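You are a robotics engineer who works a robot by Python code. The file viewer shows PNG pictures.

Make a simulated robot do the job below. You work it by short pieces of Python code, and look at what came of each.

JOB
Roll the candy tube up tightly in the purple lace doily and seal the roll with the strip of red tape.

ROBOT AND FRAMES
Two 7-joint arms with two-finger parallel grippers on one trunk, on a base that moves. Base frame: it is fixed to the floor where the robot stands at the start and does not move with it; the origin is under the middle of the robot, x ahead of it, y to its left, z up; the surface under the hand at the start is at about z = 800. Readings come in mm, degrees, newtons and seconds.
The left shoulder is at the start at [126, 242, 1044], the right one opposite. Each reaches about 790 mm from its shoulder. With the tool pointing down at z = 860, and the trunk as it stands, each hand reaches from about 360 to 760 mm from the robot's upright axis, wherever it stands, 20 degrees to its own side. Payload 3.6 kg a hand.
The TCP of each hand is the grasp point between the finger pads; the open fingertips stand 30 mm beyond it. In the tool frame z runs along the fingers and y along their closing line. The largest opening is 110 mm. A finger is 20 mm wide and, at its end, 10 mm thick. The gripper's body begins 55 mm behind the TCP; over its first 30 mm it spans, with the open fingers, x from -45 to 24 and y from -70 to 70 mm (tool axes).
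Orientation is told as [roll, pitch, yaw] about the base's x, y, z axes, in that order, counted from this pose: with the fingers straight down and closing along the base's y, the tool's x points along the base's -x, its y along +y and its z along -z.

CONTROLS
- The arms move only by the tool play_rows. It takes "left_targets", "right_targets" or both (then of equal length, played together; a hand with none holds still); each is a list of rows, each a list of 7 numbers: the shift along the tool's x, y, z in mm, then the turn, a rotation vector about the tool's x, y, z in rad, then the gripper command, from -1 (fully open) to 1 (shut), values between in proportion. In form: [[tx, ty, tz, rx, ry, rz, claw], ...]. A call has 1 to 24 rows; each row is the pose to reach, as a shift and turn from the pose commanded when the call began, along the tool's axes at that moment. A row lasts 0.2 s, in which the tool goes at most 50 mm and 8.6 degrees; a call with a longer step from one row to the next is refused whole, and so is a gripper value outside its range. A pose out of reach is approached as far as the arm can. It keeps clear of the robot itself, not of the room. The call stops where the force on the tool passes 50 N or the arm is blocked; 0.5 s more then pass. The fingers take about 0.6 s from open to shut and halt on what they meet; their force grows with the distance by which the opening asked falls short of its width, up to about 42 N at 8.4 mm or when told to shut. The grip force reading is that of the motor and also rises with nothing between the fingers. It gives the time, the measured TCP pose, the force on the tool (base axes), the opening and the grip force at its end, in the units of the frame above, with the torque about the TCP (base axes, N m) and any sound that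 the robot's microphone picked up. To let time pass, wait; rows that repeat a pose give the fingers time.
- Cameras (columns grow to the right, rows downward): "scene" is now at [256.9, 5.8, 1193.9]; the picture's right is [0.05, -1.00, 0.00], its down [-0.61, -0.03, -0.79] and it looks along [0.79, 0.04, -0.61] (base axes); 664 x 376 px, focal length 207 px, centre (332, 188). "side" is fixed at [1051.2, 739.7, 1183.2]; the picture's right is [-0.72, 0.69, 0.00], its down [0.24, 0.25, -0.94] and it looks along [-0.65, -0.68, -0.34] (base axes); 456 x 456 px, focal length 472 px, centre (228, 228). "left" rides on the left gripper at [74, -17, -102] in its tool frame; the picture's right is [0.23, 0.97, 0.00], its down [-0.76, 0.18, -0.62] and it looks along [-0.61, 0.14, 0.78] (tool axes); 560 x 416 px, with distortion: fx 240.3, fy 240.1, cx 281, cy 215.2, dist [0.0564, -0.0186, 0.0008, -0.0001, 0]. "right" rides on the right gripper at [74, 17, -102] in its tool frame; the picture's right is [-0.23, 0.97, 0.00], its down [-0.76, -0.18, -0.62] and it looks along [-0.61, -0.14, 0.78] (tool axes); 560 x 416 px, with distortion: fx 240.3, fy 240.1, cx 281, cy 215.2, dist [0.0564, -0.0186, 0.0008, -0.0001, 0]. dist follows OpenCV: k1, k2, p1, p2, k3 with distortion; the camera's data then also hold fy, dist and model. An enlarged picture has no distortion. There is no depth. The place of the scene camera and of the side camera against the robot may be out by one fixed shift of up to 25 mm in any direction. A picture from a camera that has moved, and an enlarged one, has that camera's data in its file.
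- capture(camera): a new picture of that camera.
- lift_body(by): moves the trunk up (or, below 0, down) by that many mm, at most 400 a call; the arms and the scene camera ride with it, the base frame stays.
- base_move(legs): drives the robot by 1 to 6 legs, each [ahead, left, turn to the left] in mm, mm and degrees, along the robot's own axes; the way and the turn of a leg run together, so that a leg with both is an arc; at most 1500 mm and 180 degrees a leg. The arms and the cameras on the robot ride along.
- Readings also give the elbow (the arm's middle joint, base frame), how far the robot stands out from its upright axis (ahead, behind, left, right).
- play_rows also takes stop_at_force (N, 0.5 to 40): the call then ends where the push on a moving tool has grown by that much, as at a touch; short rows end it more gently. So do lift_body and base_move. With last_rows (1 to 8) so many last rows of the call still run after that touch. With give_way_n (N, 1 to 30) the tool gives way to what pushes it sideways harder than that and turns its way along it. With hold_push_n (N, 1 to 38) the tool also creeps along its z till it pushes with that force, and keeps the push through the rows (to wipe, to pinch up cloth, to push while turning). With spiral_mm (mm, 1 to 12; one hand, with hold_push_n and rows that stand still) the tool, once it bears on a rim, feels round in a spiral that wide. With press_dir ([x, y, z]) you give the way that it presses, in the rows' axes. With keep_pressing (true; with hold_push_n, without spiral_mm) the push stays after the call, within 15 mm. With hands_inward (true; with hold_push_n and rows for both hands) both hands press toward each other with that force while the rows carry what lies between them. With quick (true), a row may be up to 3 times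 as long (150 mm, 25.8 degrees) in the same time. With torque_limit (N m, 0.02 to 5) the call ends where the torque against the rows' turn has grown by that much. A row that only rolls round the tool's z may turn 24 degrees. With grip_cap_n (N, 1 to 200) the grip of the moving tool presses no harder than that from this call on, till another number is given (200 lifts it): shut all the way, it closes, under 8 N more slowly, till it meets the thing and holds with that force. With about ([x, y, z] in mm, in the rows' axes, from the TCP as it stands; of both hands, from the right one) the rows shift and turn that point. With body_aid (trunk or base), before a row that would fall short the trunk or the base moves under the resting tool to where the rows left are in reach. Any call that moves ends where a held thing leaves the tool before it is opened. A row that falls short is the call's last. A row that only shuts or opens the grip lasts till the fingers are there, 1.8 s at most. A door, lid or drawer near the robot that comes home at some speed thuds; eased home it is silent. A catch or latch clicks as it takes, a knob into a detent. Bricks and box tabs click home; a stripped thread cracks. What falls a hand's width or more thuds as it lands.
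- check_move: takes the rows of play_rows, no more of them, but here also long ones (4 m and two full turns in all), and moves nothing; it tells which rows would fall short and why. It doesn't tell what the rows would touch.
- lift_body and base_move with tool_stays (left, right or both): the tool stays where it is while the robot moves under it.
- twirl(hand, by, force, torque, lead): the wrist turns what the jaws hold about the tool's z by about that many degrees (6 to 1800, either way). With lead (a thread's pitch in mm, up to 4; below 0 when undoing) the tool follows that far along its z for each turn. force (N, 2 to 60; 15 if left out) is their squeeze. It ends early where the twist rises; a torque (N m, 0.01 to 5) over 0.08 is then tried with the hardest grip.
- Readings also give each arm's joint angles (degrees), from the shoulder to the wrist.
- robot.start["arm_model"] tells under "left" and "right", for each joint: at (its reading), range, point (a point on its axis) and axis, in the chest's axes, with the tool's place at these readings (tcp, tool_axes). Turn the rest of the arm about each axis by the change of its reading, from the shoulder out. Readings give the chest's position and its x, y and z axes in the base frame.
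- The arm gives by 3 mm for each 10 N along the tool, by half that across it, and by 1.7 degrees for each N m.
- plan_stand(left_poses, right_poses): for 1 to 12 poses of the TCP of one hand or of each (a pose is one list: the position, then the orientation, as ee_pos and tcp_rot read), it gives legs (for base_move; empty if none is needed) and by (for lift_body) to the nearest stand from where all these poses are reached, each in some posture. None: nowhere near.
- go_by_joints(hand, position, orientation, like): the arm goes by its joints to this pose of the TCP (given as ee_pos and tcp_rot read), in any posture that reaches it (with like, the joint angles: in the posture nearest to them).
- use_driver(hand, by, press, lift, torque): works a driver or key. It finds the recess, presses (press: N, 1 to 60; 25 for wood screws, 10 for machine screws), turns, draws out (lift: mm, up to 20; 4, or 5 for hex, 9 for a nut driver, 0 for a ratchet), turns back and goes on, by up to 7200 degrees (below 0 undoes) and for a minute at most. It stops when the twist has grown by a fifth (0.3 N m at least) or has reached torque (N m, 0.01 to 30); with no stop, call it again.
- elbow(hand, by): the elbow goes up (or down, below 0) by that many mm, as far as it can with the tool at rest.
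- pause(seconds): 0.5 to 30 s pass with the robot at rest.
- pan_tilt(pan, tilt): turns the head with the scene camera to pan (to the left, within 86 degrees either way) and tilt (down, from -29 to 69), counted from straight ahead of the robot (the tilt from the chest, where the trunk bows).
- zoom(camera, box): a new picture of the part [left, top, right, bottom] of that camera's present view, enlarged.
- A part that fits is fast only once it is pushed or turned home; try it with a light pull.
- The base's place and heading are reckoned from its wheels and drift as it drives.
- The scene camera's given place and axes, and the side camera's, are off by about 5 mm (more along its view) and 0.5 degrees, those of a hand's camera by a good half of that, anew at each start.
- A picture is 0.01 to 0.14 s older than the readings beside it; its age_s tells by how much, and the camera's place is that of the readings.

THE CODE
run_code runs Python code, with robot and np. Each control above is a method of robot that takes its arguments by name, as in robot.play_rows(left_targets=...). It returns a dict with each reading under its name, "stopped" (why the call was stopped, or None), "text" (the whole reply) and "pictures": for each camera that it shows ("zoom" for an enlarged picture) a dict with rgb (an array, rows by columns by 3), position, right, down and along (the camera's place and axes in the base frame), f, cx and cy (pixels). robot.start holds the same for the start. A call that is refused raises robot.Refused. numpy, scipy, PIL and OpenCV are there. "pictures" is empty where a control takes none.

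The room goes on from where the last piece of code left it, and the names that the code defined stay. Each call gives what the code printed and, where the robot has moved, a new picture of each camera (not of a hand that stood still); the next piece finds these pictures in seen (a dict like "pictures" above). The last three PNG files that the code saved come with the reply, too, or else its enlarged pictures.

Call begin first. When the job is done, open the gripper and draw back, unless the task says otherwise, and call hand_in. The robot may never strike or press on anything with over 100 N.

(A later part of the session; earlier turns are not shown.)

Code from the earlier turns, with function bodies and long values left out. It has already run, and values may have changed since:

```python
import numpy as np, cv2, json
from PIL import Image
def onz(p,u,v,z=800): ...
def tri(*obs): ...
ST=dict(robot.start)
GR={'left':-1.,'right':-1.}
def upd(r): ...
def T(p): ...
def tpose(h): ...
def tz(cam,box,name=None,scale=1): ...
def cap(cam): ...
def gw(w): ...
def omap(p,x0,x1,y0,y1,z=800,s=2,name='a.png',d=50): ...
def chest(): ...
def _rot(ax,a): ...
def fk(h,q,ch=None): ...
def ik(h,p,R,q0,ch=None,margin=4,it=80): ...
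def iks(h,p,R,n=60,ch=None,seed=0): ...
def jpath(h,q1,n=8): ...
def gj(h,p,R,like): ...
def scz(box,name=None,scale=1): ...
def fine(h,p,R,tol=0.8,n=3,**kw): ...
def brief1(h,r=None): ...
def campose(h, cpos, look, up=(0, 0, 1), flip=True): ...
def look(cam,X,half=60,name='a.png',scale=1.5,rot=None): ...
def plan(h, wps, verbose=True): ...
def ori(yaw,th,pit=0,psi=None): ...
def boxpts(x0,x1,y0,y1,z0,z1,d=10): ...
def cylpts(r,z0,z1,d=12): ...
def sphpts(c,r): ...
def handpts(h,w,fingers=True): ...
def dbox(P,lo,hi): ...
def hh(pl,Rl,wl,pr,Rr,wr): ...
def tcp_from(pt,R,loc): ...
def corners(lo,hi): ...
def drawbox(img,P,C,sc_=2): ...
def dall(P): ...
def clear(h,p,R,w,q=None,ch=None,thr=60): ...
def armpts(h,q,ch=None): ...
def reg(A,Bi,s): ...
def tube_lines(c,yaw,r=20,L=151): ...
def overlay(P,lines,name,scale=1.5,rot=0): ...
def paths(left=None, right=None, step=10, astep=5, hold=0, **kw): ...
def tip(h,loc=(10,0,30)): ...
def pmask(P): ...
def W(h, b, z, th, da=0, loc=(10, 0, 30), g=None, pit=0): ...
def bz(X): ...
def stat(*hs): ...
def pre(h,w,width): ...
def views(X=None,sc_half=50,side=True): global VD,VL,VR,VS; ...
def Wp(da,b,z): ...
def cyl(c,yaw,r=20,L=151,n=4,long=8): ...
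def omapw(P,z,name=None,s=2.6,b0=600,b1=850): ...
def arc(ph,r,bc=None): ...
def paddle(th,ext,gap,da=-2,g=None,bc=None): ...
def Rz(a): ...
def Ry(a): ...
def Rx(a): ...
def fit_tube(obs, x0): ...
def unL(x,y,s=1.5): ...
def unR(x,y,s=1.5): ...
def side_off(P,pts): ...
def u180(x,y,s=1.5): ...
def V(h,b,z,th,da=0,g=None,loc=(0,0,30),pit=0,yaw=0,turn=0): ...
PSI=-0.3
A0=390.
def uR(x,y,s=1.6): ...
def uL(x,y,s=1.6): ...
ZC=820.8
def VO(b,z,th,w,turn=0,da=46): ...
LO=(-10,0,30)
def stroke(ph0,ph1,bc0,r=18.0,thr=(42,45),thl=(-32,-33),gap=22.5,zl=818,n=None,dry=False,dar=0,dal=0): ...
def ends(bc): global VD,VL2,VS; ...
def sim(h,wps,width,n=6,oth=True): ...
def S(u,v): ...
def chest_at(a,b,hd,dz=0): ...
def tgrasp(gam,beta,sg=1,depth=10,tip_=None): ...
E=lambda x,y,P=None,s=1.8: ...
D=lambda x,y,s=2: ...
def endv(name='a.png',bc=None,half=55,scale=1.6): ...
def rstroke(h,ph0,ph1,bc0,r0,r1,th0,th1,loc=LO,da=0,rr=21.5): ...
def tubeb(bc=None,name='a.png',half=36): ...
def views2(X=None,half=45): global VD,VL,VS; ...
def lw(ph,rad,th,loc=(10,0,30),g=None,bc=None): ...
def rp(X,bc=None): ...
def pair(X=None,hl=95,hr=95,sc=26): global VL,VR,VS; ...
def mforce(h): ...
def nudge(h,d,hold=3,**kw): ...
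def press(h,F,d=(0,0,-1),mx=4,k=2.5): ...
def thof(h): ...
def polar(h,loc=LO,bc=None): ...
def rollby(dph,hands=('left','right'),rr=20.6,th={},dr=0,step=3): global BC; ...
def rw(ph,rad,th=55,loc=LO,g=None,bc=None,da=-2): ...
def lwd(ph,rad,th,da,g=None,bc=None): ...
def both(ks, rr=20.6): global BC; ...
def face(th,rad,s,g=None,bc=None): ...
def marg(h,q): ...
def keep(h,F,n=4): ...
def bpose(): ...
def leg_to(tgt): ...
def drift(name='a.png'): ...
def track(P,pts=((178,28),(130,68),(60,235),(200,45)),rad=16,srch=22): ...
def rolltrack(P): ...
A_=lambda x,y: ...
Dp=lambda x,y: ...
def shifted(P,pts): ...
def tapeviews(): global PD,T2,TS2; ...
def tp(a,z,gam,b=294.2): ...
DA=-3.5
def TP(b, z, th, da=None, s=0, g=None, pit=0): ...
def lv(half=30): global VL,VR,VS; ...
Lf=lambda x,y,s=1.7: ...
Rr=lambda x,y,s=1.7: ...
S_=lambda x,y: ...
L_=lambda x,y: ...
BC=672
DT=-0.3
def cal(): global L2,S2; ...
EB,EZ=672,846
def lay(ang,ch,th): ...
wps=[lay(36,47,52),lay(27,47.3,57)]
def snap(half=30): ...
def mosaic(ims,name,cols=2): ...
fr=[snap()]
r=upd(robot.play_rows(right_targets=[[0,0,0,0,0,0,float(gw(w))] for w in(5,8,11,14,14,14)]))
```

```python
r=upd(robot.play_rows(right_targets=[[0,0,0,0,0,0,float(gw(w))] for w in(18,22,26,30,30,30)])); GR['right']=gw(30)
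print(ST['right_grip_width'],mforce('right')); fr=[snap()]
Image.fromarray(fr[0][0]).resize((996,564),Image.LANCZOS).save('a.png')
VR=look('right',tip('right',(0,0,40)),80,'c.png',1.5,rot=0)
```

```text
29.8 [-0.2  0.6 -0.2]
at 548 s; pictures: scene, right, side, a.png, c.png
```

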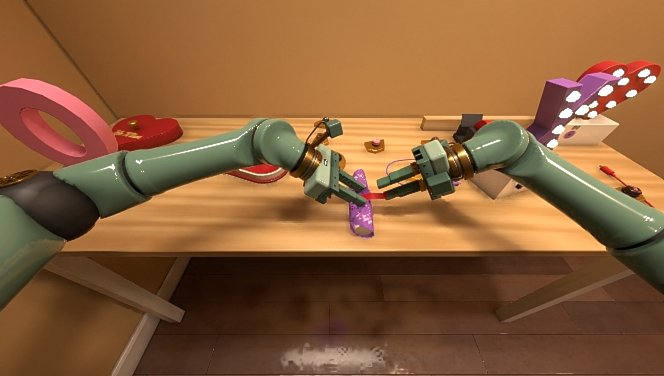

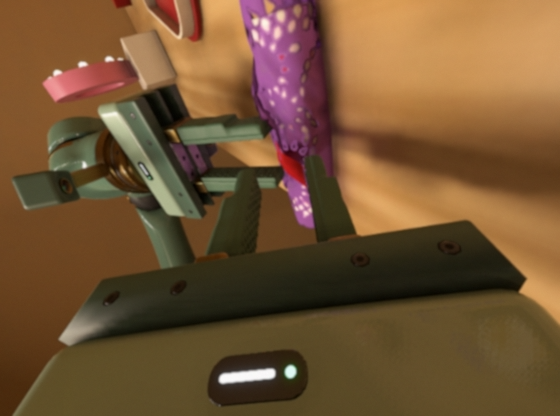

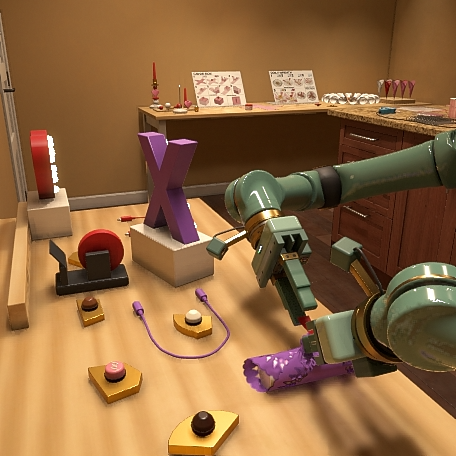

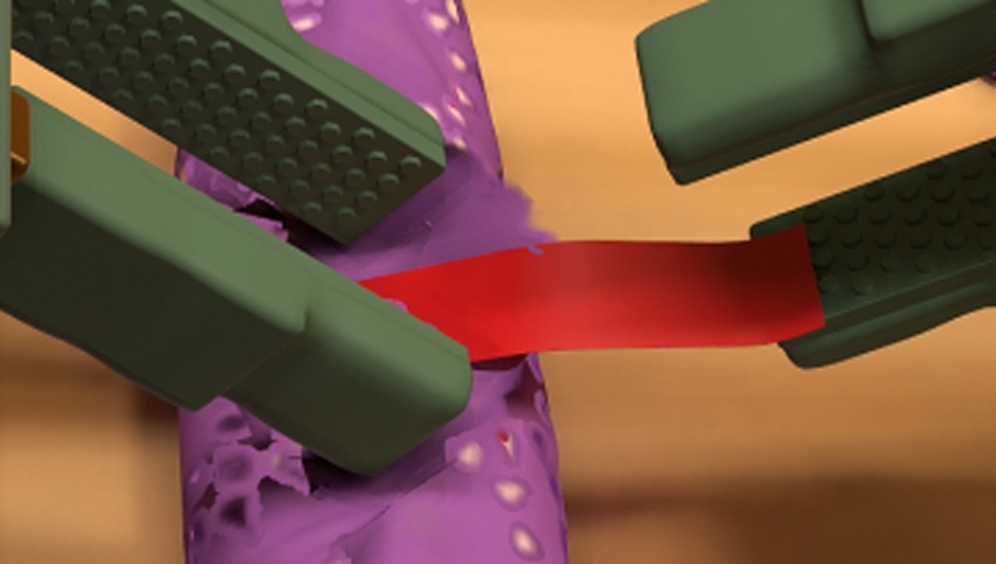

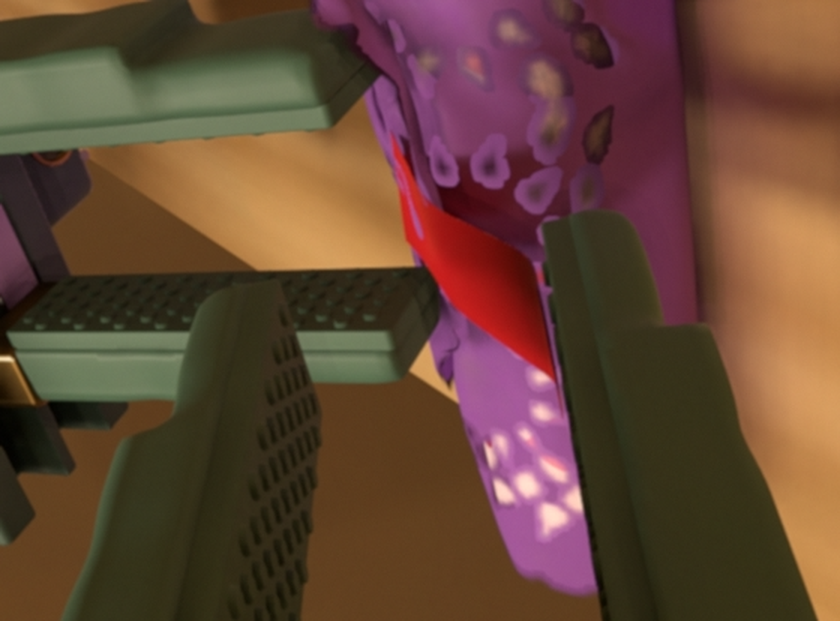

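```python
def LP(b,z,w,th=59): return V('right',b,z,th,DT-2,gw(w),loc=(0,w/2,30),yaw=180)
print(bz(tip('right',(0,15,30))))
wps=[LP(623,843,42),LP(628,833,56),LP(632,824,68),LP(632,817,76)]
sim('right',wps,76)
fr=[]
for w in wps:
    r=paths(right=[w],step=1.5,hold=3); wd=ST['right_grip_width']; print(r['stopped'],bz(tip('right',(0,wd/2,30))),wd,mforce('right')); fr.append(snap(36))
    if np.linalg.norm(mforce('right'))>2.5: break
mosaic([f[0] for f in fr],'a.png'); mosaic([f[1] for f in fr],'b.png')
VR=look('right',Wp(DA,645,835),80,'c.png',1.5,rot=0)
```

```text
[ -2.6 619.2 851.1]
[387. 608. 876.] [ 75.  49. -55.  98. -85.  74.  14.] err 0.0 hh 33 {'cable': 30, 'tab': 28}
[387. 617. 872.] [ 75.  48. -55.  99. -85.  73.  15.] err 0.0 hh 24 {'cable': 30, 'tab': 24}
[387. 624. 869.] [ 74.  47. -56.  99. -86.  72.  16.] err 0.0 hh 16 {'cable': 30, 'tab': 20}
[387. 626. 865.] [ 74.  47. -56.  98. -86.  72.  16.] err 0.0 hh 13 {'cable': 29, 'tab': 17}
None [ -2.2 623.4 843.3] 41.8 [ 0.1 -0.2  0.2]
None [ -0.7 628.3 833.2] 56.0 [-0.2  0.   0.1]
None [ -2.5 631.7 823.7] 68.2 [0.2 0.1 0. ]
None [ -1.2 631.6 818. ] 75.9 [0.3 0.3 0.8]
at 555 s; pictures: scene, right, side, a.png, b.png, c.png
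```

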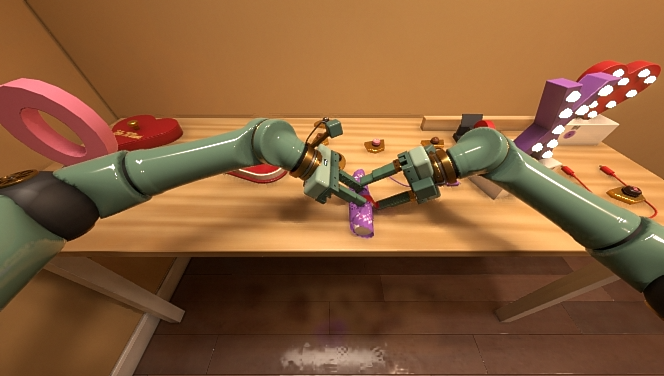

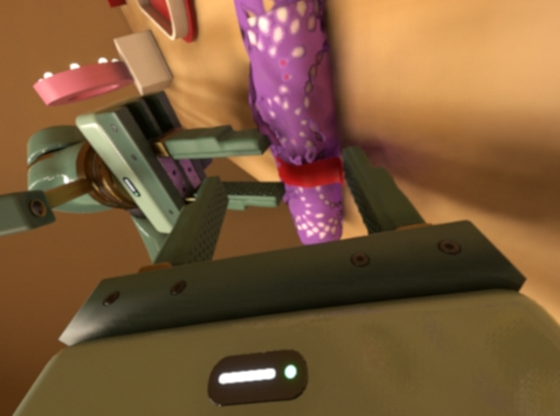

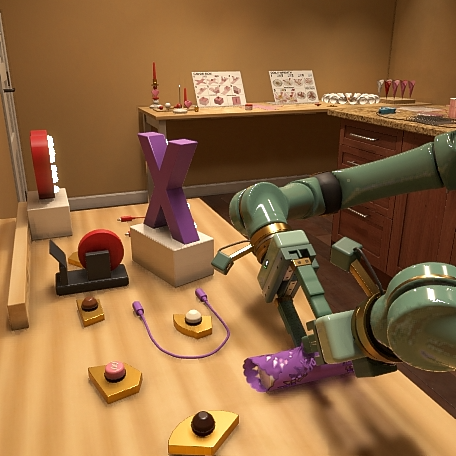

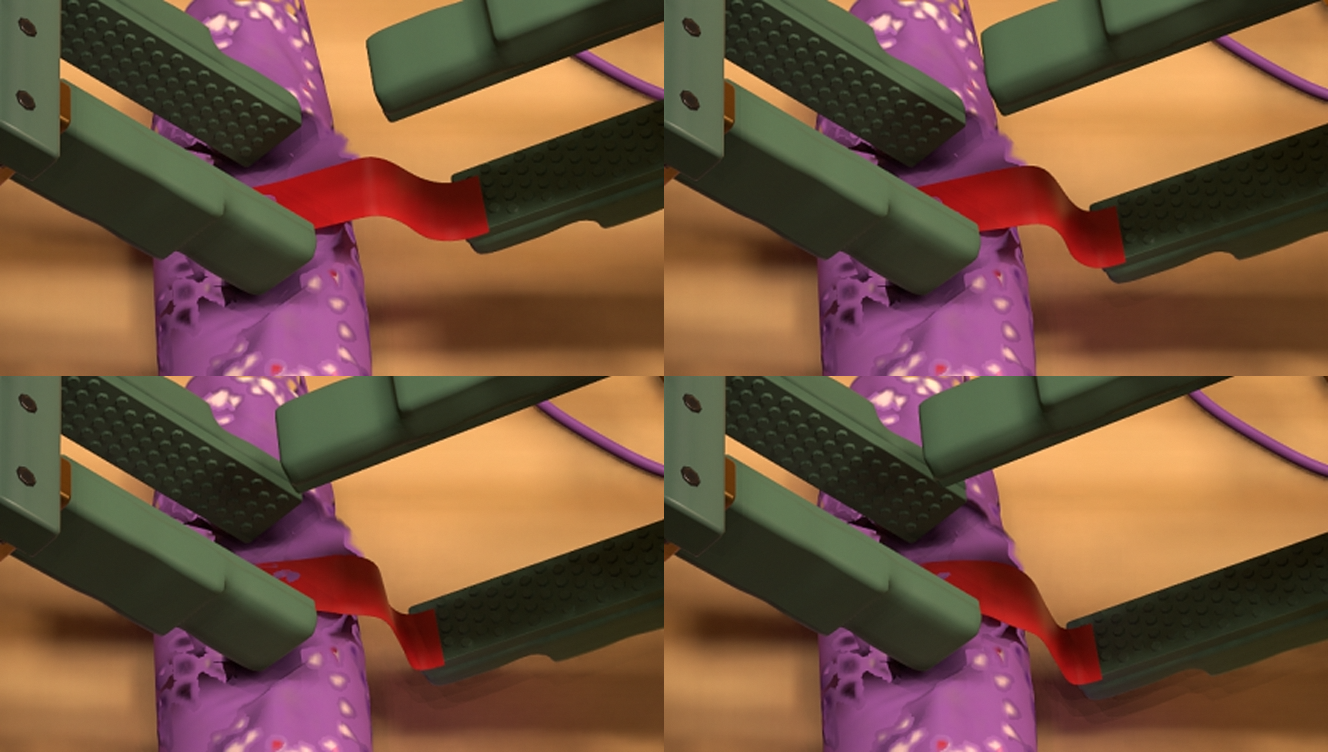

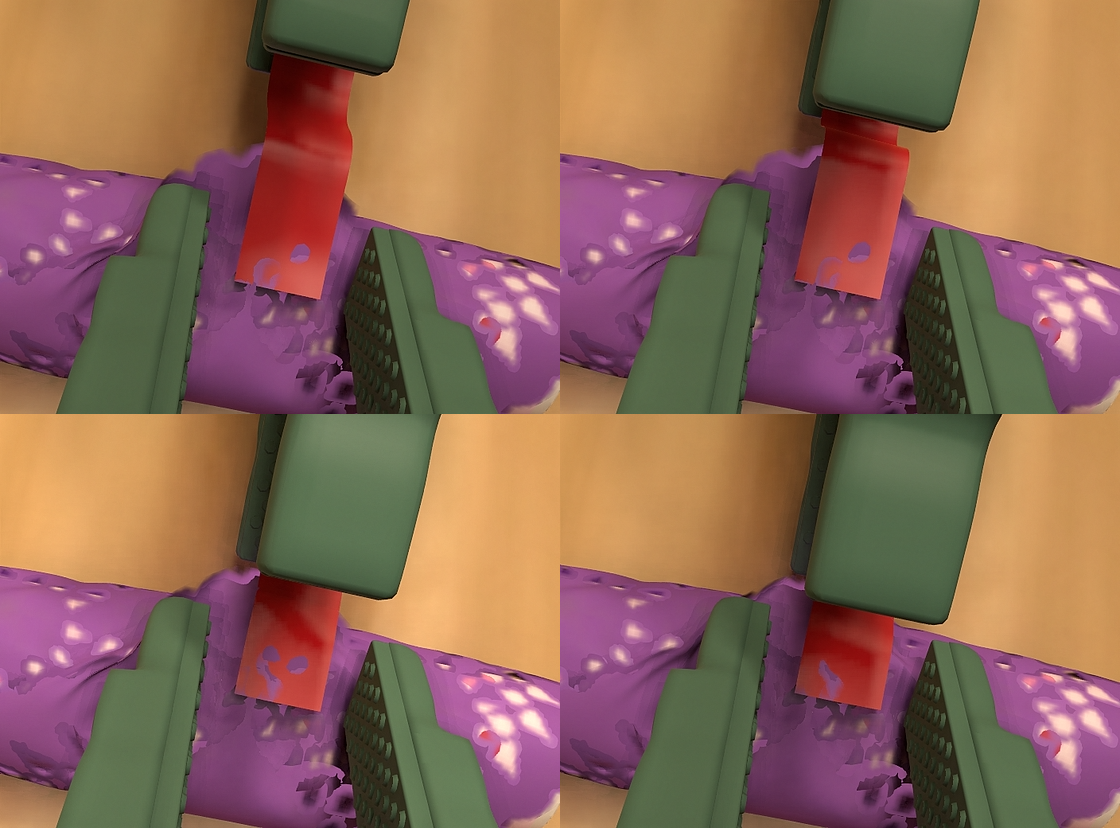

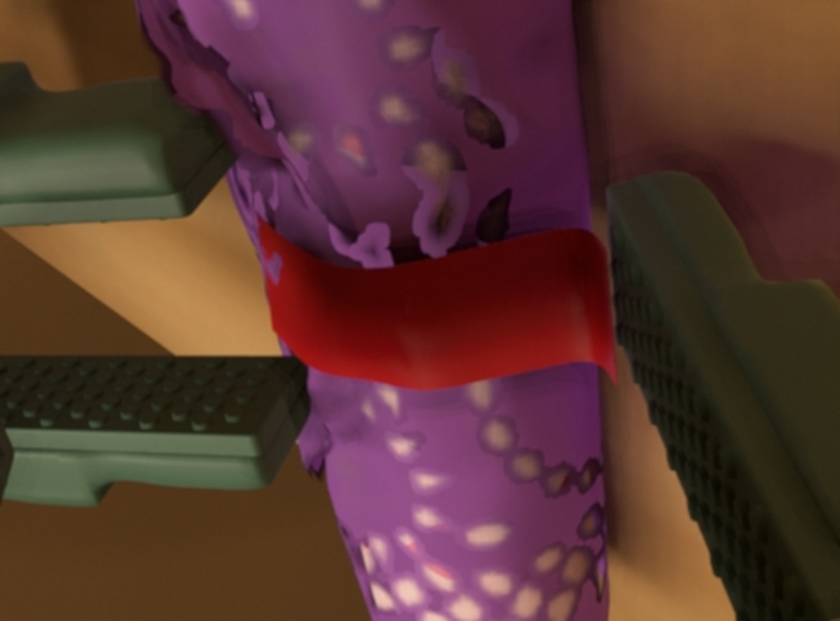

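```python
fr=[]
for w in [LP(631.5,814.5,76),LP(629,812.5,76),LP(625,812,76)]:
    r=paths(right=[w],step=1,hold=3); wd=ST['right_grip_width']; F=mforce('right'); print(r['stopped'],bz(tip('right',(0,wd/2,30))),wd,F,T(ST['left_force'])); fr.append(snap(36))
    if np.linalg.norm(F)>2.8: break
mosaic([f[0] for f in fr],'a.png'); mosaic([f[1] for f in fr],'b.png')
VR=look('right',Wp(DA,645,835),80,'c.png',1.5,rot=0)
```

```text
None [ -1.8 631.8 814. ] 75.9 [-0.1 -0.1 -0.1] [0.9 2.1 6.9]
None [ -4.5 629.4 812. ] 75.9 [ 0.  -0.2  0. ] [0.5 1.  7.5]
None [ -1.6 626.  813.2] 75.9 [ 0.1  0.2 -0.2] [0.6 1.4 7.8]
at 560 s; pictures: scene, right, side, a.png, b.png, c.png
```

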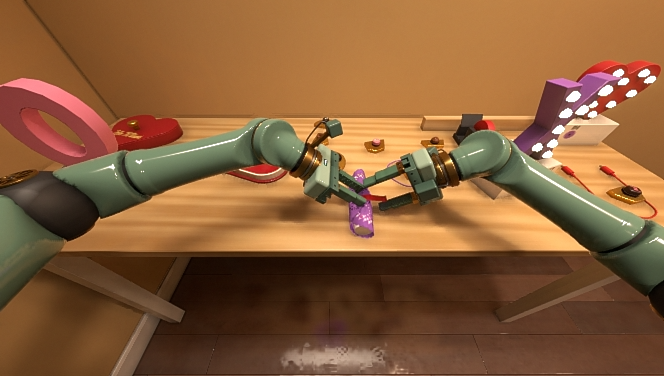

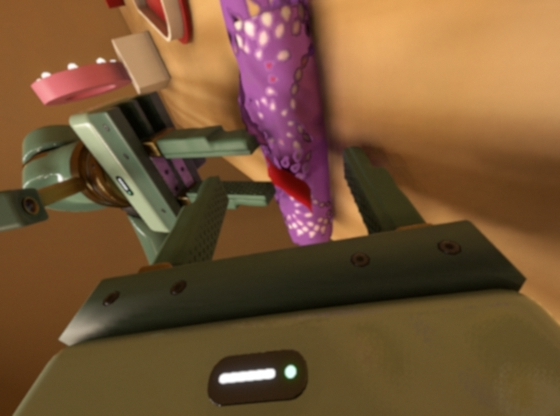

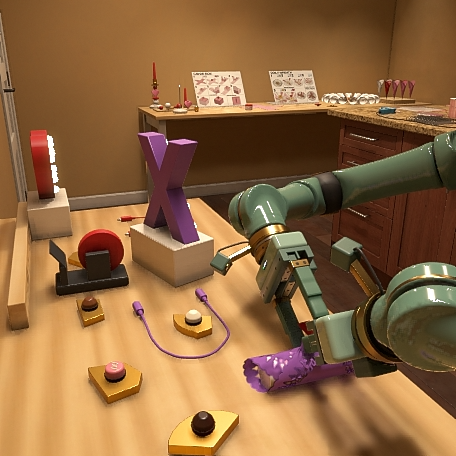

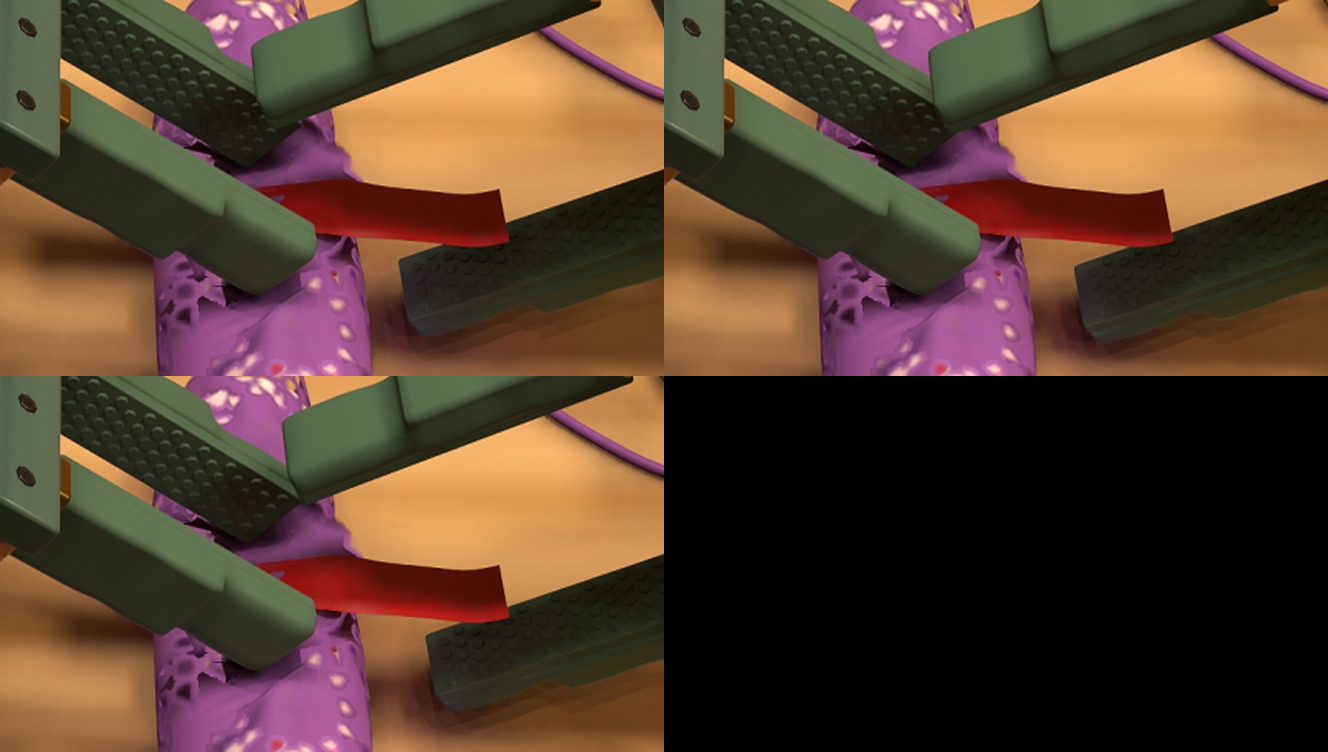

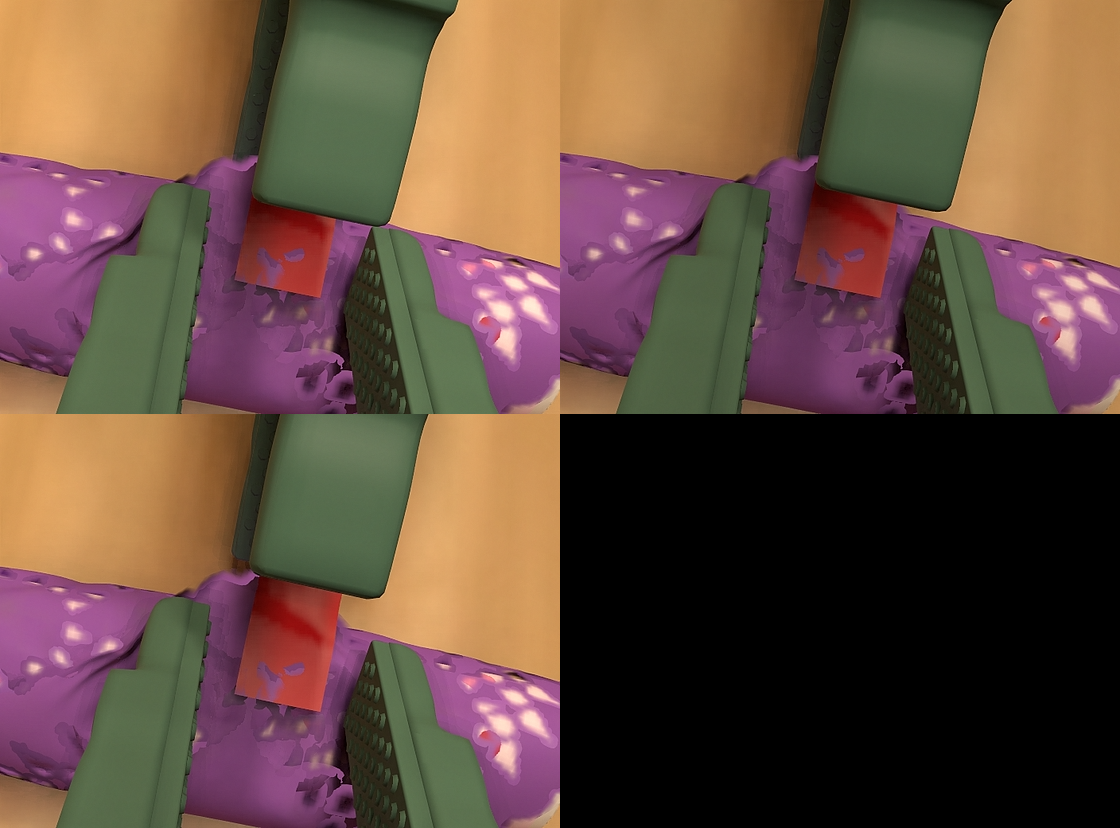

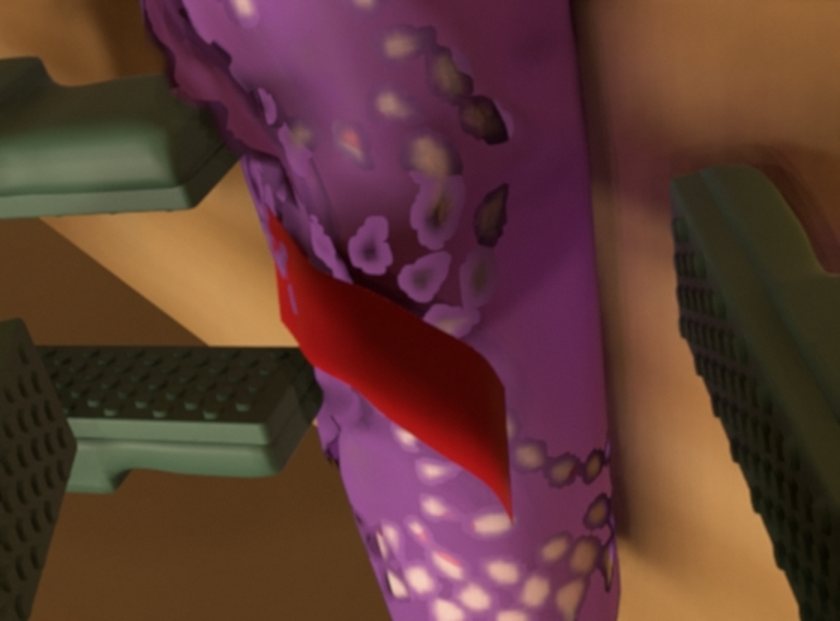

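```python
print(PSI,A0,BC,ZC,DA,DT)
stat()
pair(X=Wp(0,BC-25,840),hl=110,hr=130,sc=34)
```

```text
-0.3 390.0 672 820.8 -3.5 -0.3
t 559.8 stop None
 left: +x corner=[ -2.8 659.8 855.7] -x corner=[ -2.7 672.1 839.9] th=-52.2 F=[0.6 1.4 7.8] w=30.2 gf=0.0 q=[ 96  25 -84  91 -86  54 -51] {}
 right: +x corner=[  8.3 645.6 845.7] -x corner=[-11.7 645.6 845.7] th=58.9 F=[ 0.3 -0.7 -0.1] w=75.9 gf=0.1 q=[ 74  48 -56  98 -86  72  14] {'tab': 13}
 hands apart 15
at 560 s; pictures: a.png, b.png, c.png
```

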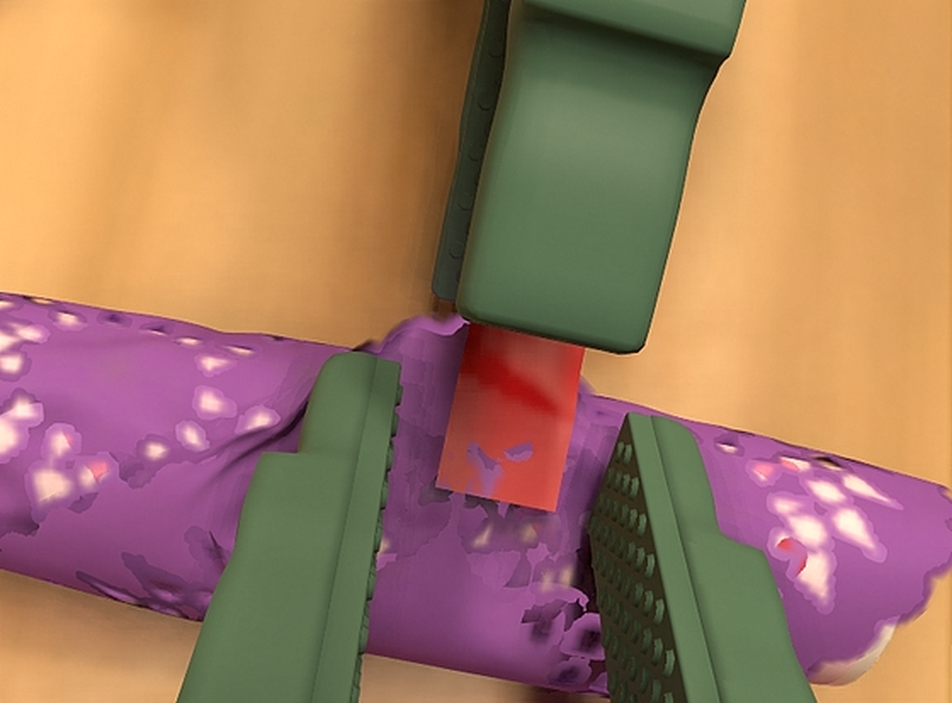

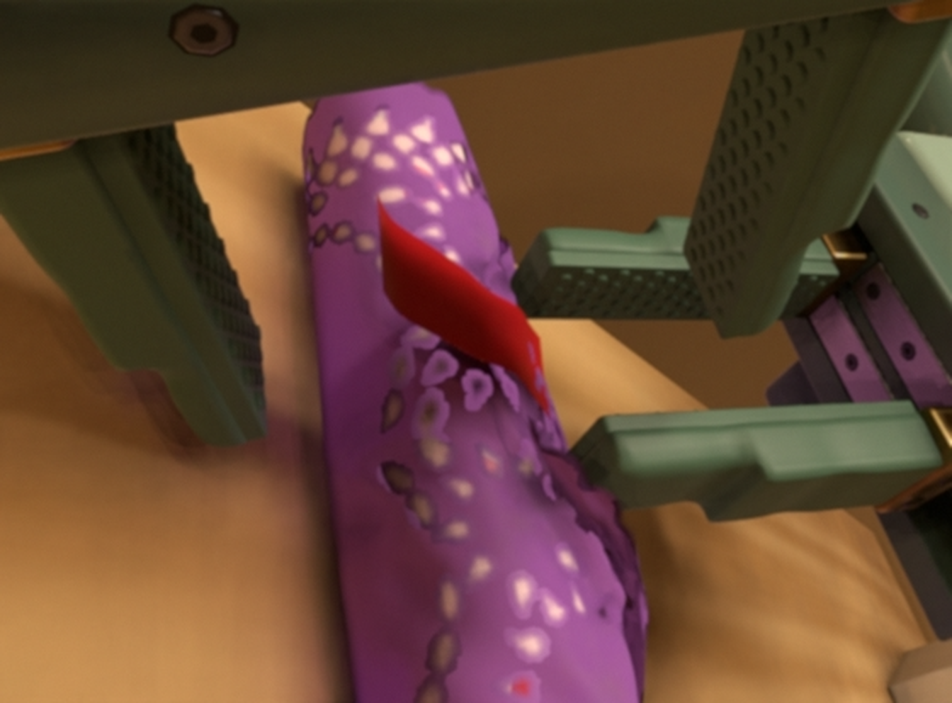

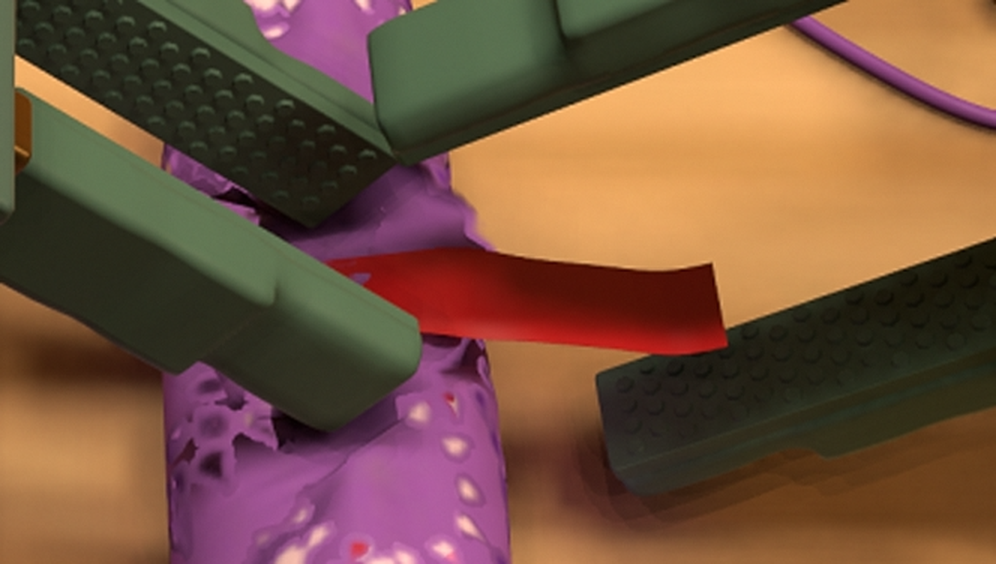

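```python
p,R=tpose('right')
w1=(p-R[:,2]*45,R,None)
w2=(p-R[:,2]*45+np.array([0,0,45.]),ori(180,50),None)
sim('right',[w1,w2],76)
w3=W('right',625,890,50,-2,LO)
w4=rw(160,34,55)
sim('right',[w1,w2,w3,w4,rw(160,20,55),rw(125,20,55),rw(125,20,55,loc=(10,0,30)),rw(95,20,55,loc=(10,0,30))],2)
```

```text
[387. 581. 884.] [ 75.  52. -54.  98. -82.  77.  10.] err 0.0 hh 22 {'cable': 26, 'tab': 17, 'Xlet': 23}
[387. 581. 929.] [ 87.  51. -57.  99. -90.  85.  18.] err 0.001 hh 61 {'cable': 36, 'Xlet': 25}
[387. 581. 884.] [ 75.  52. -54.  98. -82.  77.  10.] err 0.0 hh 16 {'cable': 30, 'tab': 38, 'Xlet': 23}
[387. 581. 929.] [ 87.  51. -57.  99. -90.  85.  18.] err 0.001 hh 56 {'Xlet': 25}
[387. 608. 917.] [ 86.  48. -59. 100. -92.  82. -68.] err 0.001 hh 49 {}
[387. 642. 878.] [ 79.  45. -58.  99. -91.  74. -68.] err 0.001 hh 4 {}
[388. 646. 865.] [ 77.  44. -59.  99. -92.  72. -68.] err 0.0 hh 3 {}
[387. 637. 858.] [ 76.  45. -58.  99. -91.  72. -70.] err 0.0 hh 3 {}
[387. 625. 841.] [ 74.  46. -58.  98. -90.  72. -73.] err 0.0 hh 4 {'tab': 28, 'cable': 31}
[387. 622. 832.] [ 73.  46. -59.  97. -90.  71. -75.] err 0.0 hh 20 {'cable': 24, 'tab': 18, 'choc2': 39}
at 560 s; pictures: none, as the robot has not moved
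```

```python
r=paths(right=[w1],step=6,hold=1); stat('right')
look('scene',Wp(0,BC-30,840),40,'c.png',1.2)
r=paths(right=[w2],step=12,hold=1)
r=paths(right=[(w3[0],w3[1],1.0)],step=12,astep=7,hold=3); stat()
VL=look('left',Wp(0,BC-25,840),120,'a.png',1.7,rot=0); VR=look('right',Wp(0,BC-25,840),130,'b.png',1.7,rot=180)
```

```text
t 561.8 stop None
 right: +x corner=[  8.2 606.  866.6] -x corner=[-11.8 606.  866.6] th=58.9 F=[0.2 0.2 1. ] w=75.9 gf=0.0 q=[ 75  52 -54  98 -82  77  10] {'Xlet': 22}
 hands apart 55
t 566.8 stop None
 left: +x corner=[ -2.8 659.8 855.7] -x corner=[ -2.7 672.1 839.9] th=-52.2 F=[0.8 1.5 7.5] w=30.2 gf=0.0 q=[ 96  25 -84  91 -86  54 -51] {}
 right: +x corner=[ -1.1 637.7 904.6] -x corner=[ -1.  624.8 889.3] th=50.0 F=[1.3 0.5 0.5] w=21.9 gf=0.7 q=[ 86  48 -58 100 -92  82 -68] {}
 hands apart 48
at 568 s; pictures: scene, right, side, c.png, a.png, b.png
```

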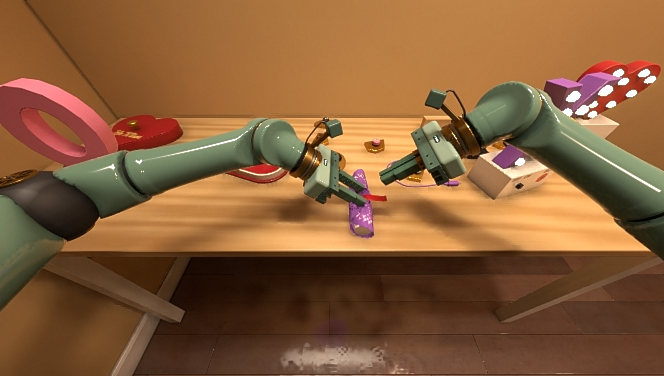

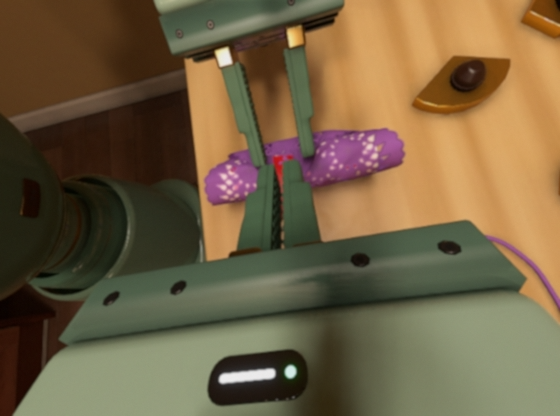

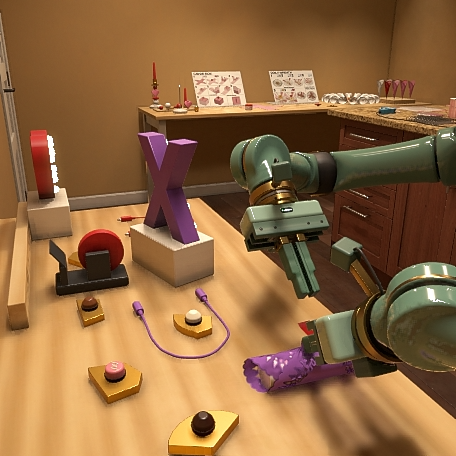

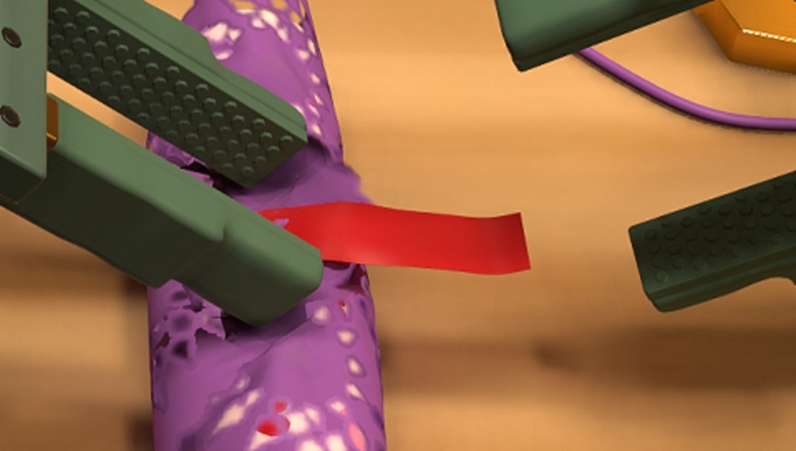

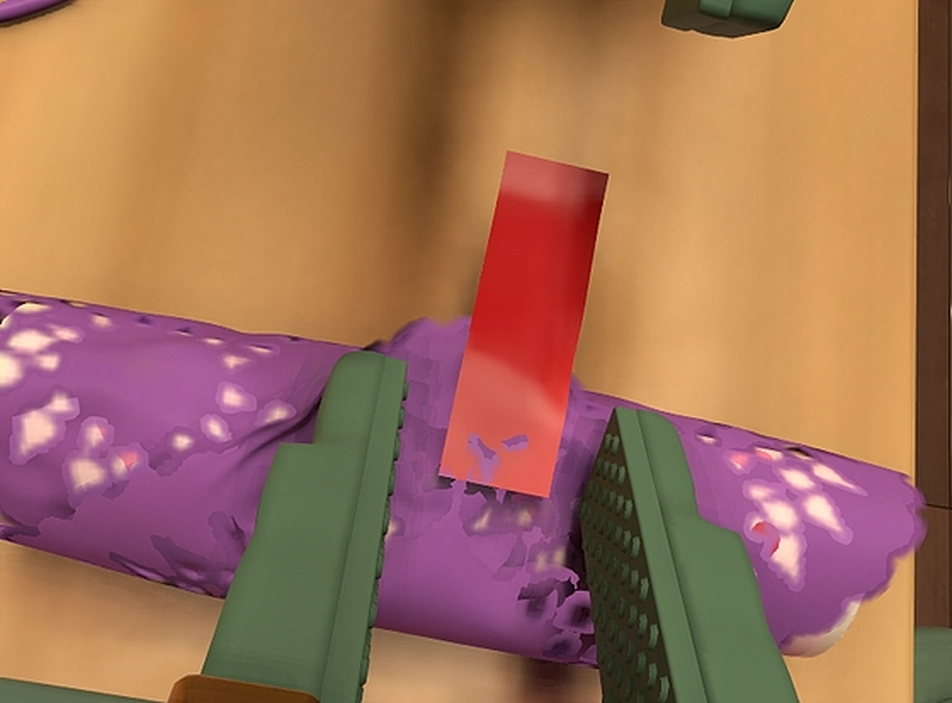

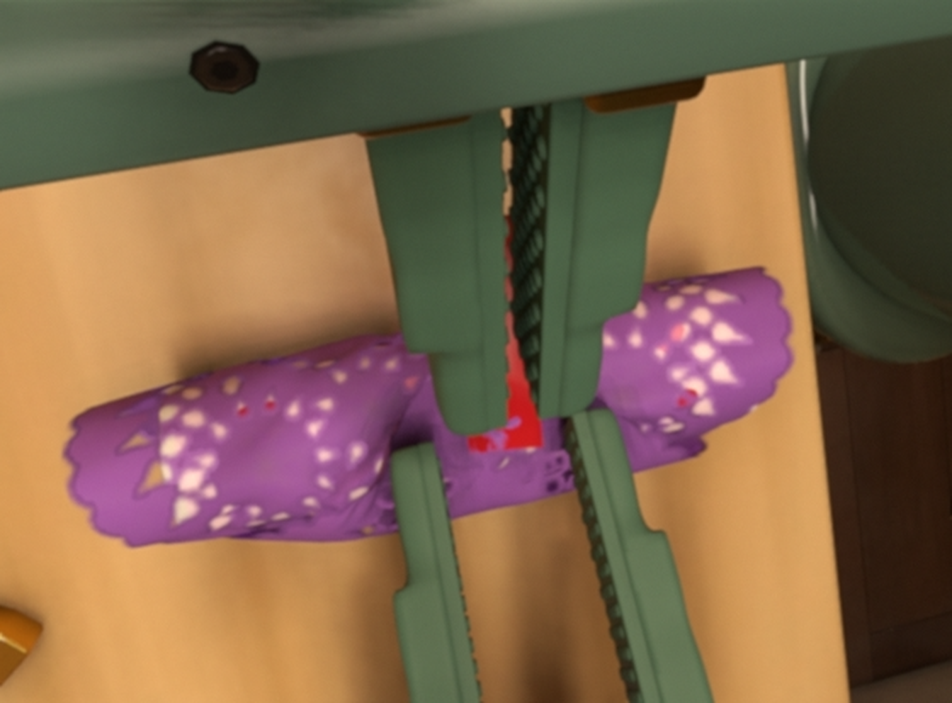

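```python
r=paths(right=[(None,None,1.0)],hold=3); print(ST['right_grip_width'])
VS=look('scene',Wp(0,BC-30,840),40,'c.png',1.2)
VL=look('left',Wp(0,BC-25,840),120,'a.png',1.7,rot=0)
VD=tz('side',[235,300,375,420],'b.png',1.8)
```

```text
0.2
at 569 s; pictures: scene, right, side, c.png, a.png, b.png
```

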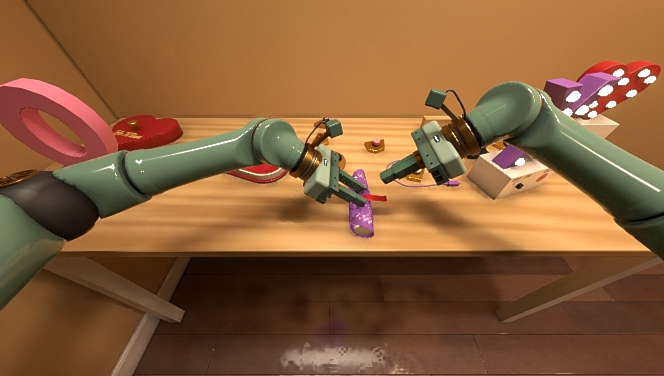

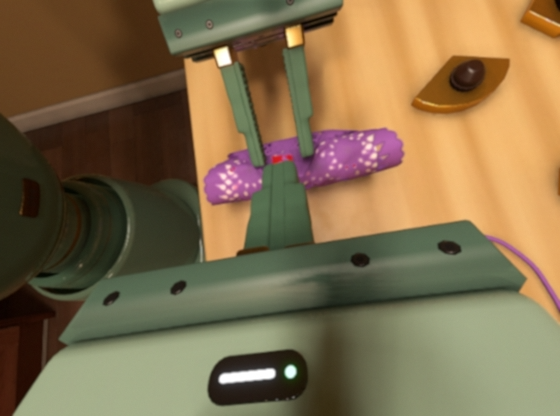

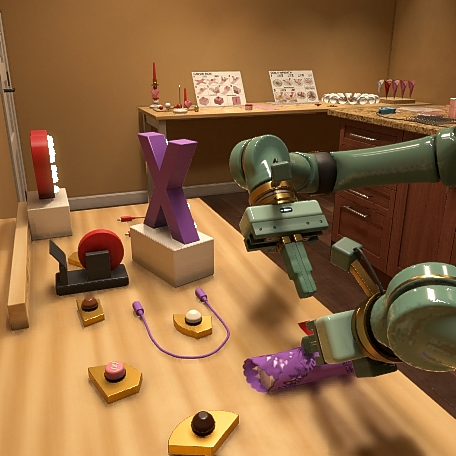

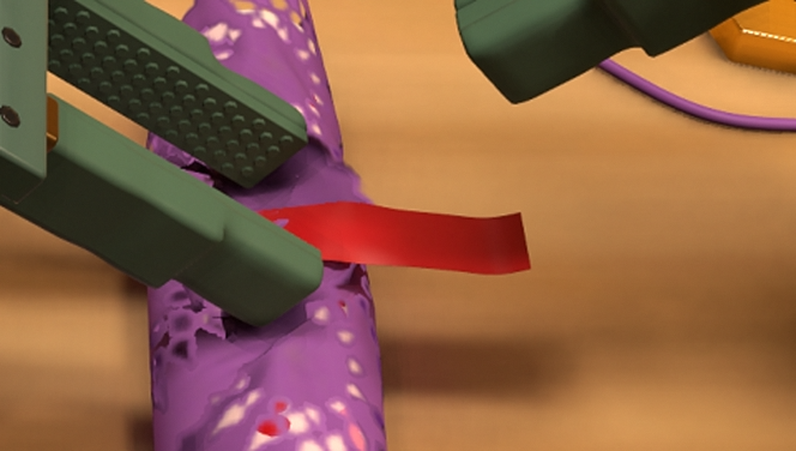

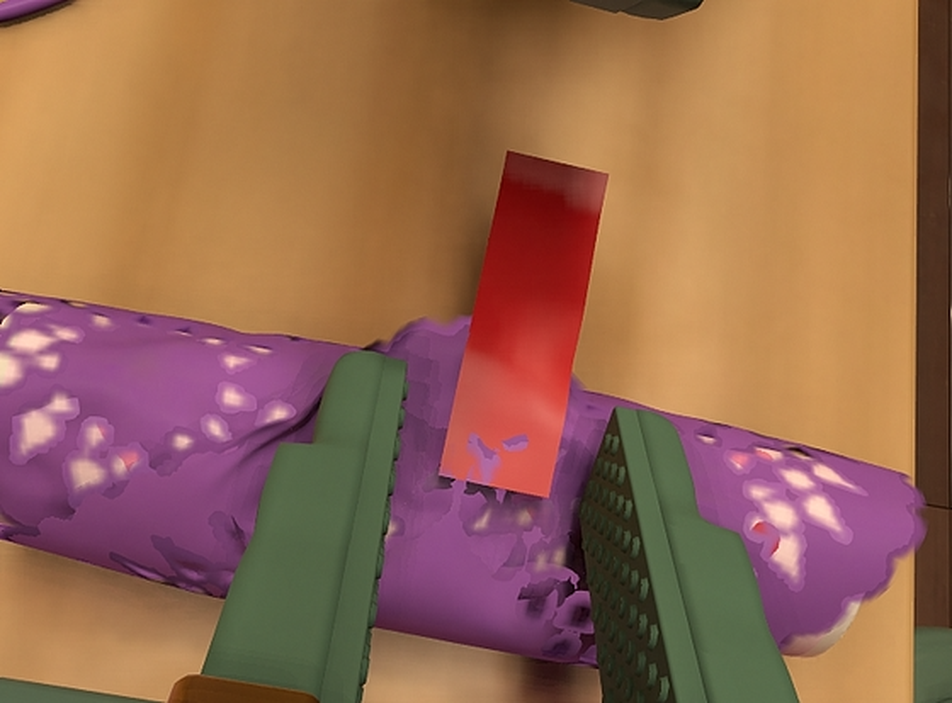

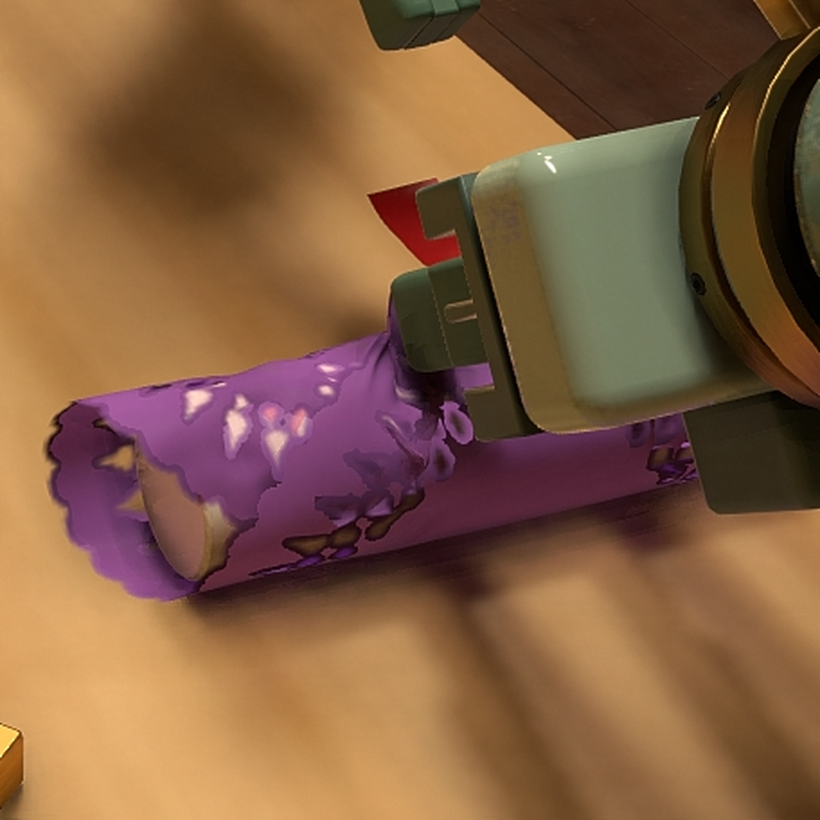

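```python
for nm,(ul,vl),(us,vs) in [('far+a',(507,151),(521,213)),('far-a',(608,174),(530,268)),('tailtip',(470,317),(372,203))]:
    x,e=tri((VL,ul/1.7,vl/1.7),(VS,us/1.2,vs/1.2)); print(nm,bz(x).round(1),e)
x,e=tri((VL,507/1.7,151/1.7),(VD,368/1.8,195/1.8)); print('side',bz(x).round(1),e)
for nm,(u,v) in [('near+a',(440,473)),('near-a',(548,497))]:
    for z in (841,844): print(nm,z,bz(onz(VL,u/1.7,v/1.7,z)).round(1))
```

```text
far+a [ -0.1 615.1 846.3] [1.9, 1.9]
far-a [-17.7 616.4 848.2] [1.9, 1.9]
tailtip [  1.8 647.1 846.3] [1.6, 1.6]
side [  1.5 606.  841.7] [3.0, 3.0]
near+a 841 [  2.6 670.8 841. ]
near+a 844 [  2.8 671.9 844. ]
near-a 841 [-15.6 671.3 841. ]
near-a 844 [-15.  672.4 844. ]
at 569 s; pictures: none, as the robot has not moved
```

```python
DR=-4.0
wA=W('right',655,866,55,DR,LO); wB=W('right',661,851,55,DR,LO)
sim('right',[wA,wB],1)
r=paths(right=[wA],step=6,astep=4,hold=1); r=paths(right=[wB],step=2.5,hold=3); stat()
pair(X=Wp(-4,BC-15,845),hl=110,hr=90,sc=34)
```

```text
[385. 636. 891.] [ 80.  45. -57. 100. -91.  75. -67.] err 0.0 hh 12 {}
[385. 642. 876.] [ 78.  45. -58. 100. -91.  73. -68.] err 0.0 hh 4 {}
t 572.7 stop None
 left: +x corner=[ -2.8 659.8 855.7] -x corner=[ -2.7 672.1 839.9] th=-52.2 F=[1.9 0.5 7.2] w=30.2 gf=0.1 q=[ 96  25 -84  91 -86  54 -51] {}
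 right: +x corner=[ -4.6 673.5 866.2] -x corner=[ -4.7 662.  849.9] th=54.9 F=[ 0.6 -0.3 -0.2] w=0.2 gf=26.0 q=[ 78  45 -58 100 -92  73 -68] {}
 hands apart 3
at 573 s; pictures: scene, right, side, a.png, b.png, c.png
```

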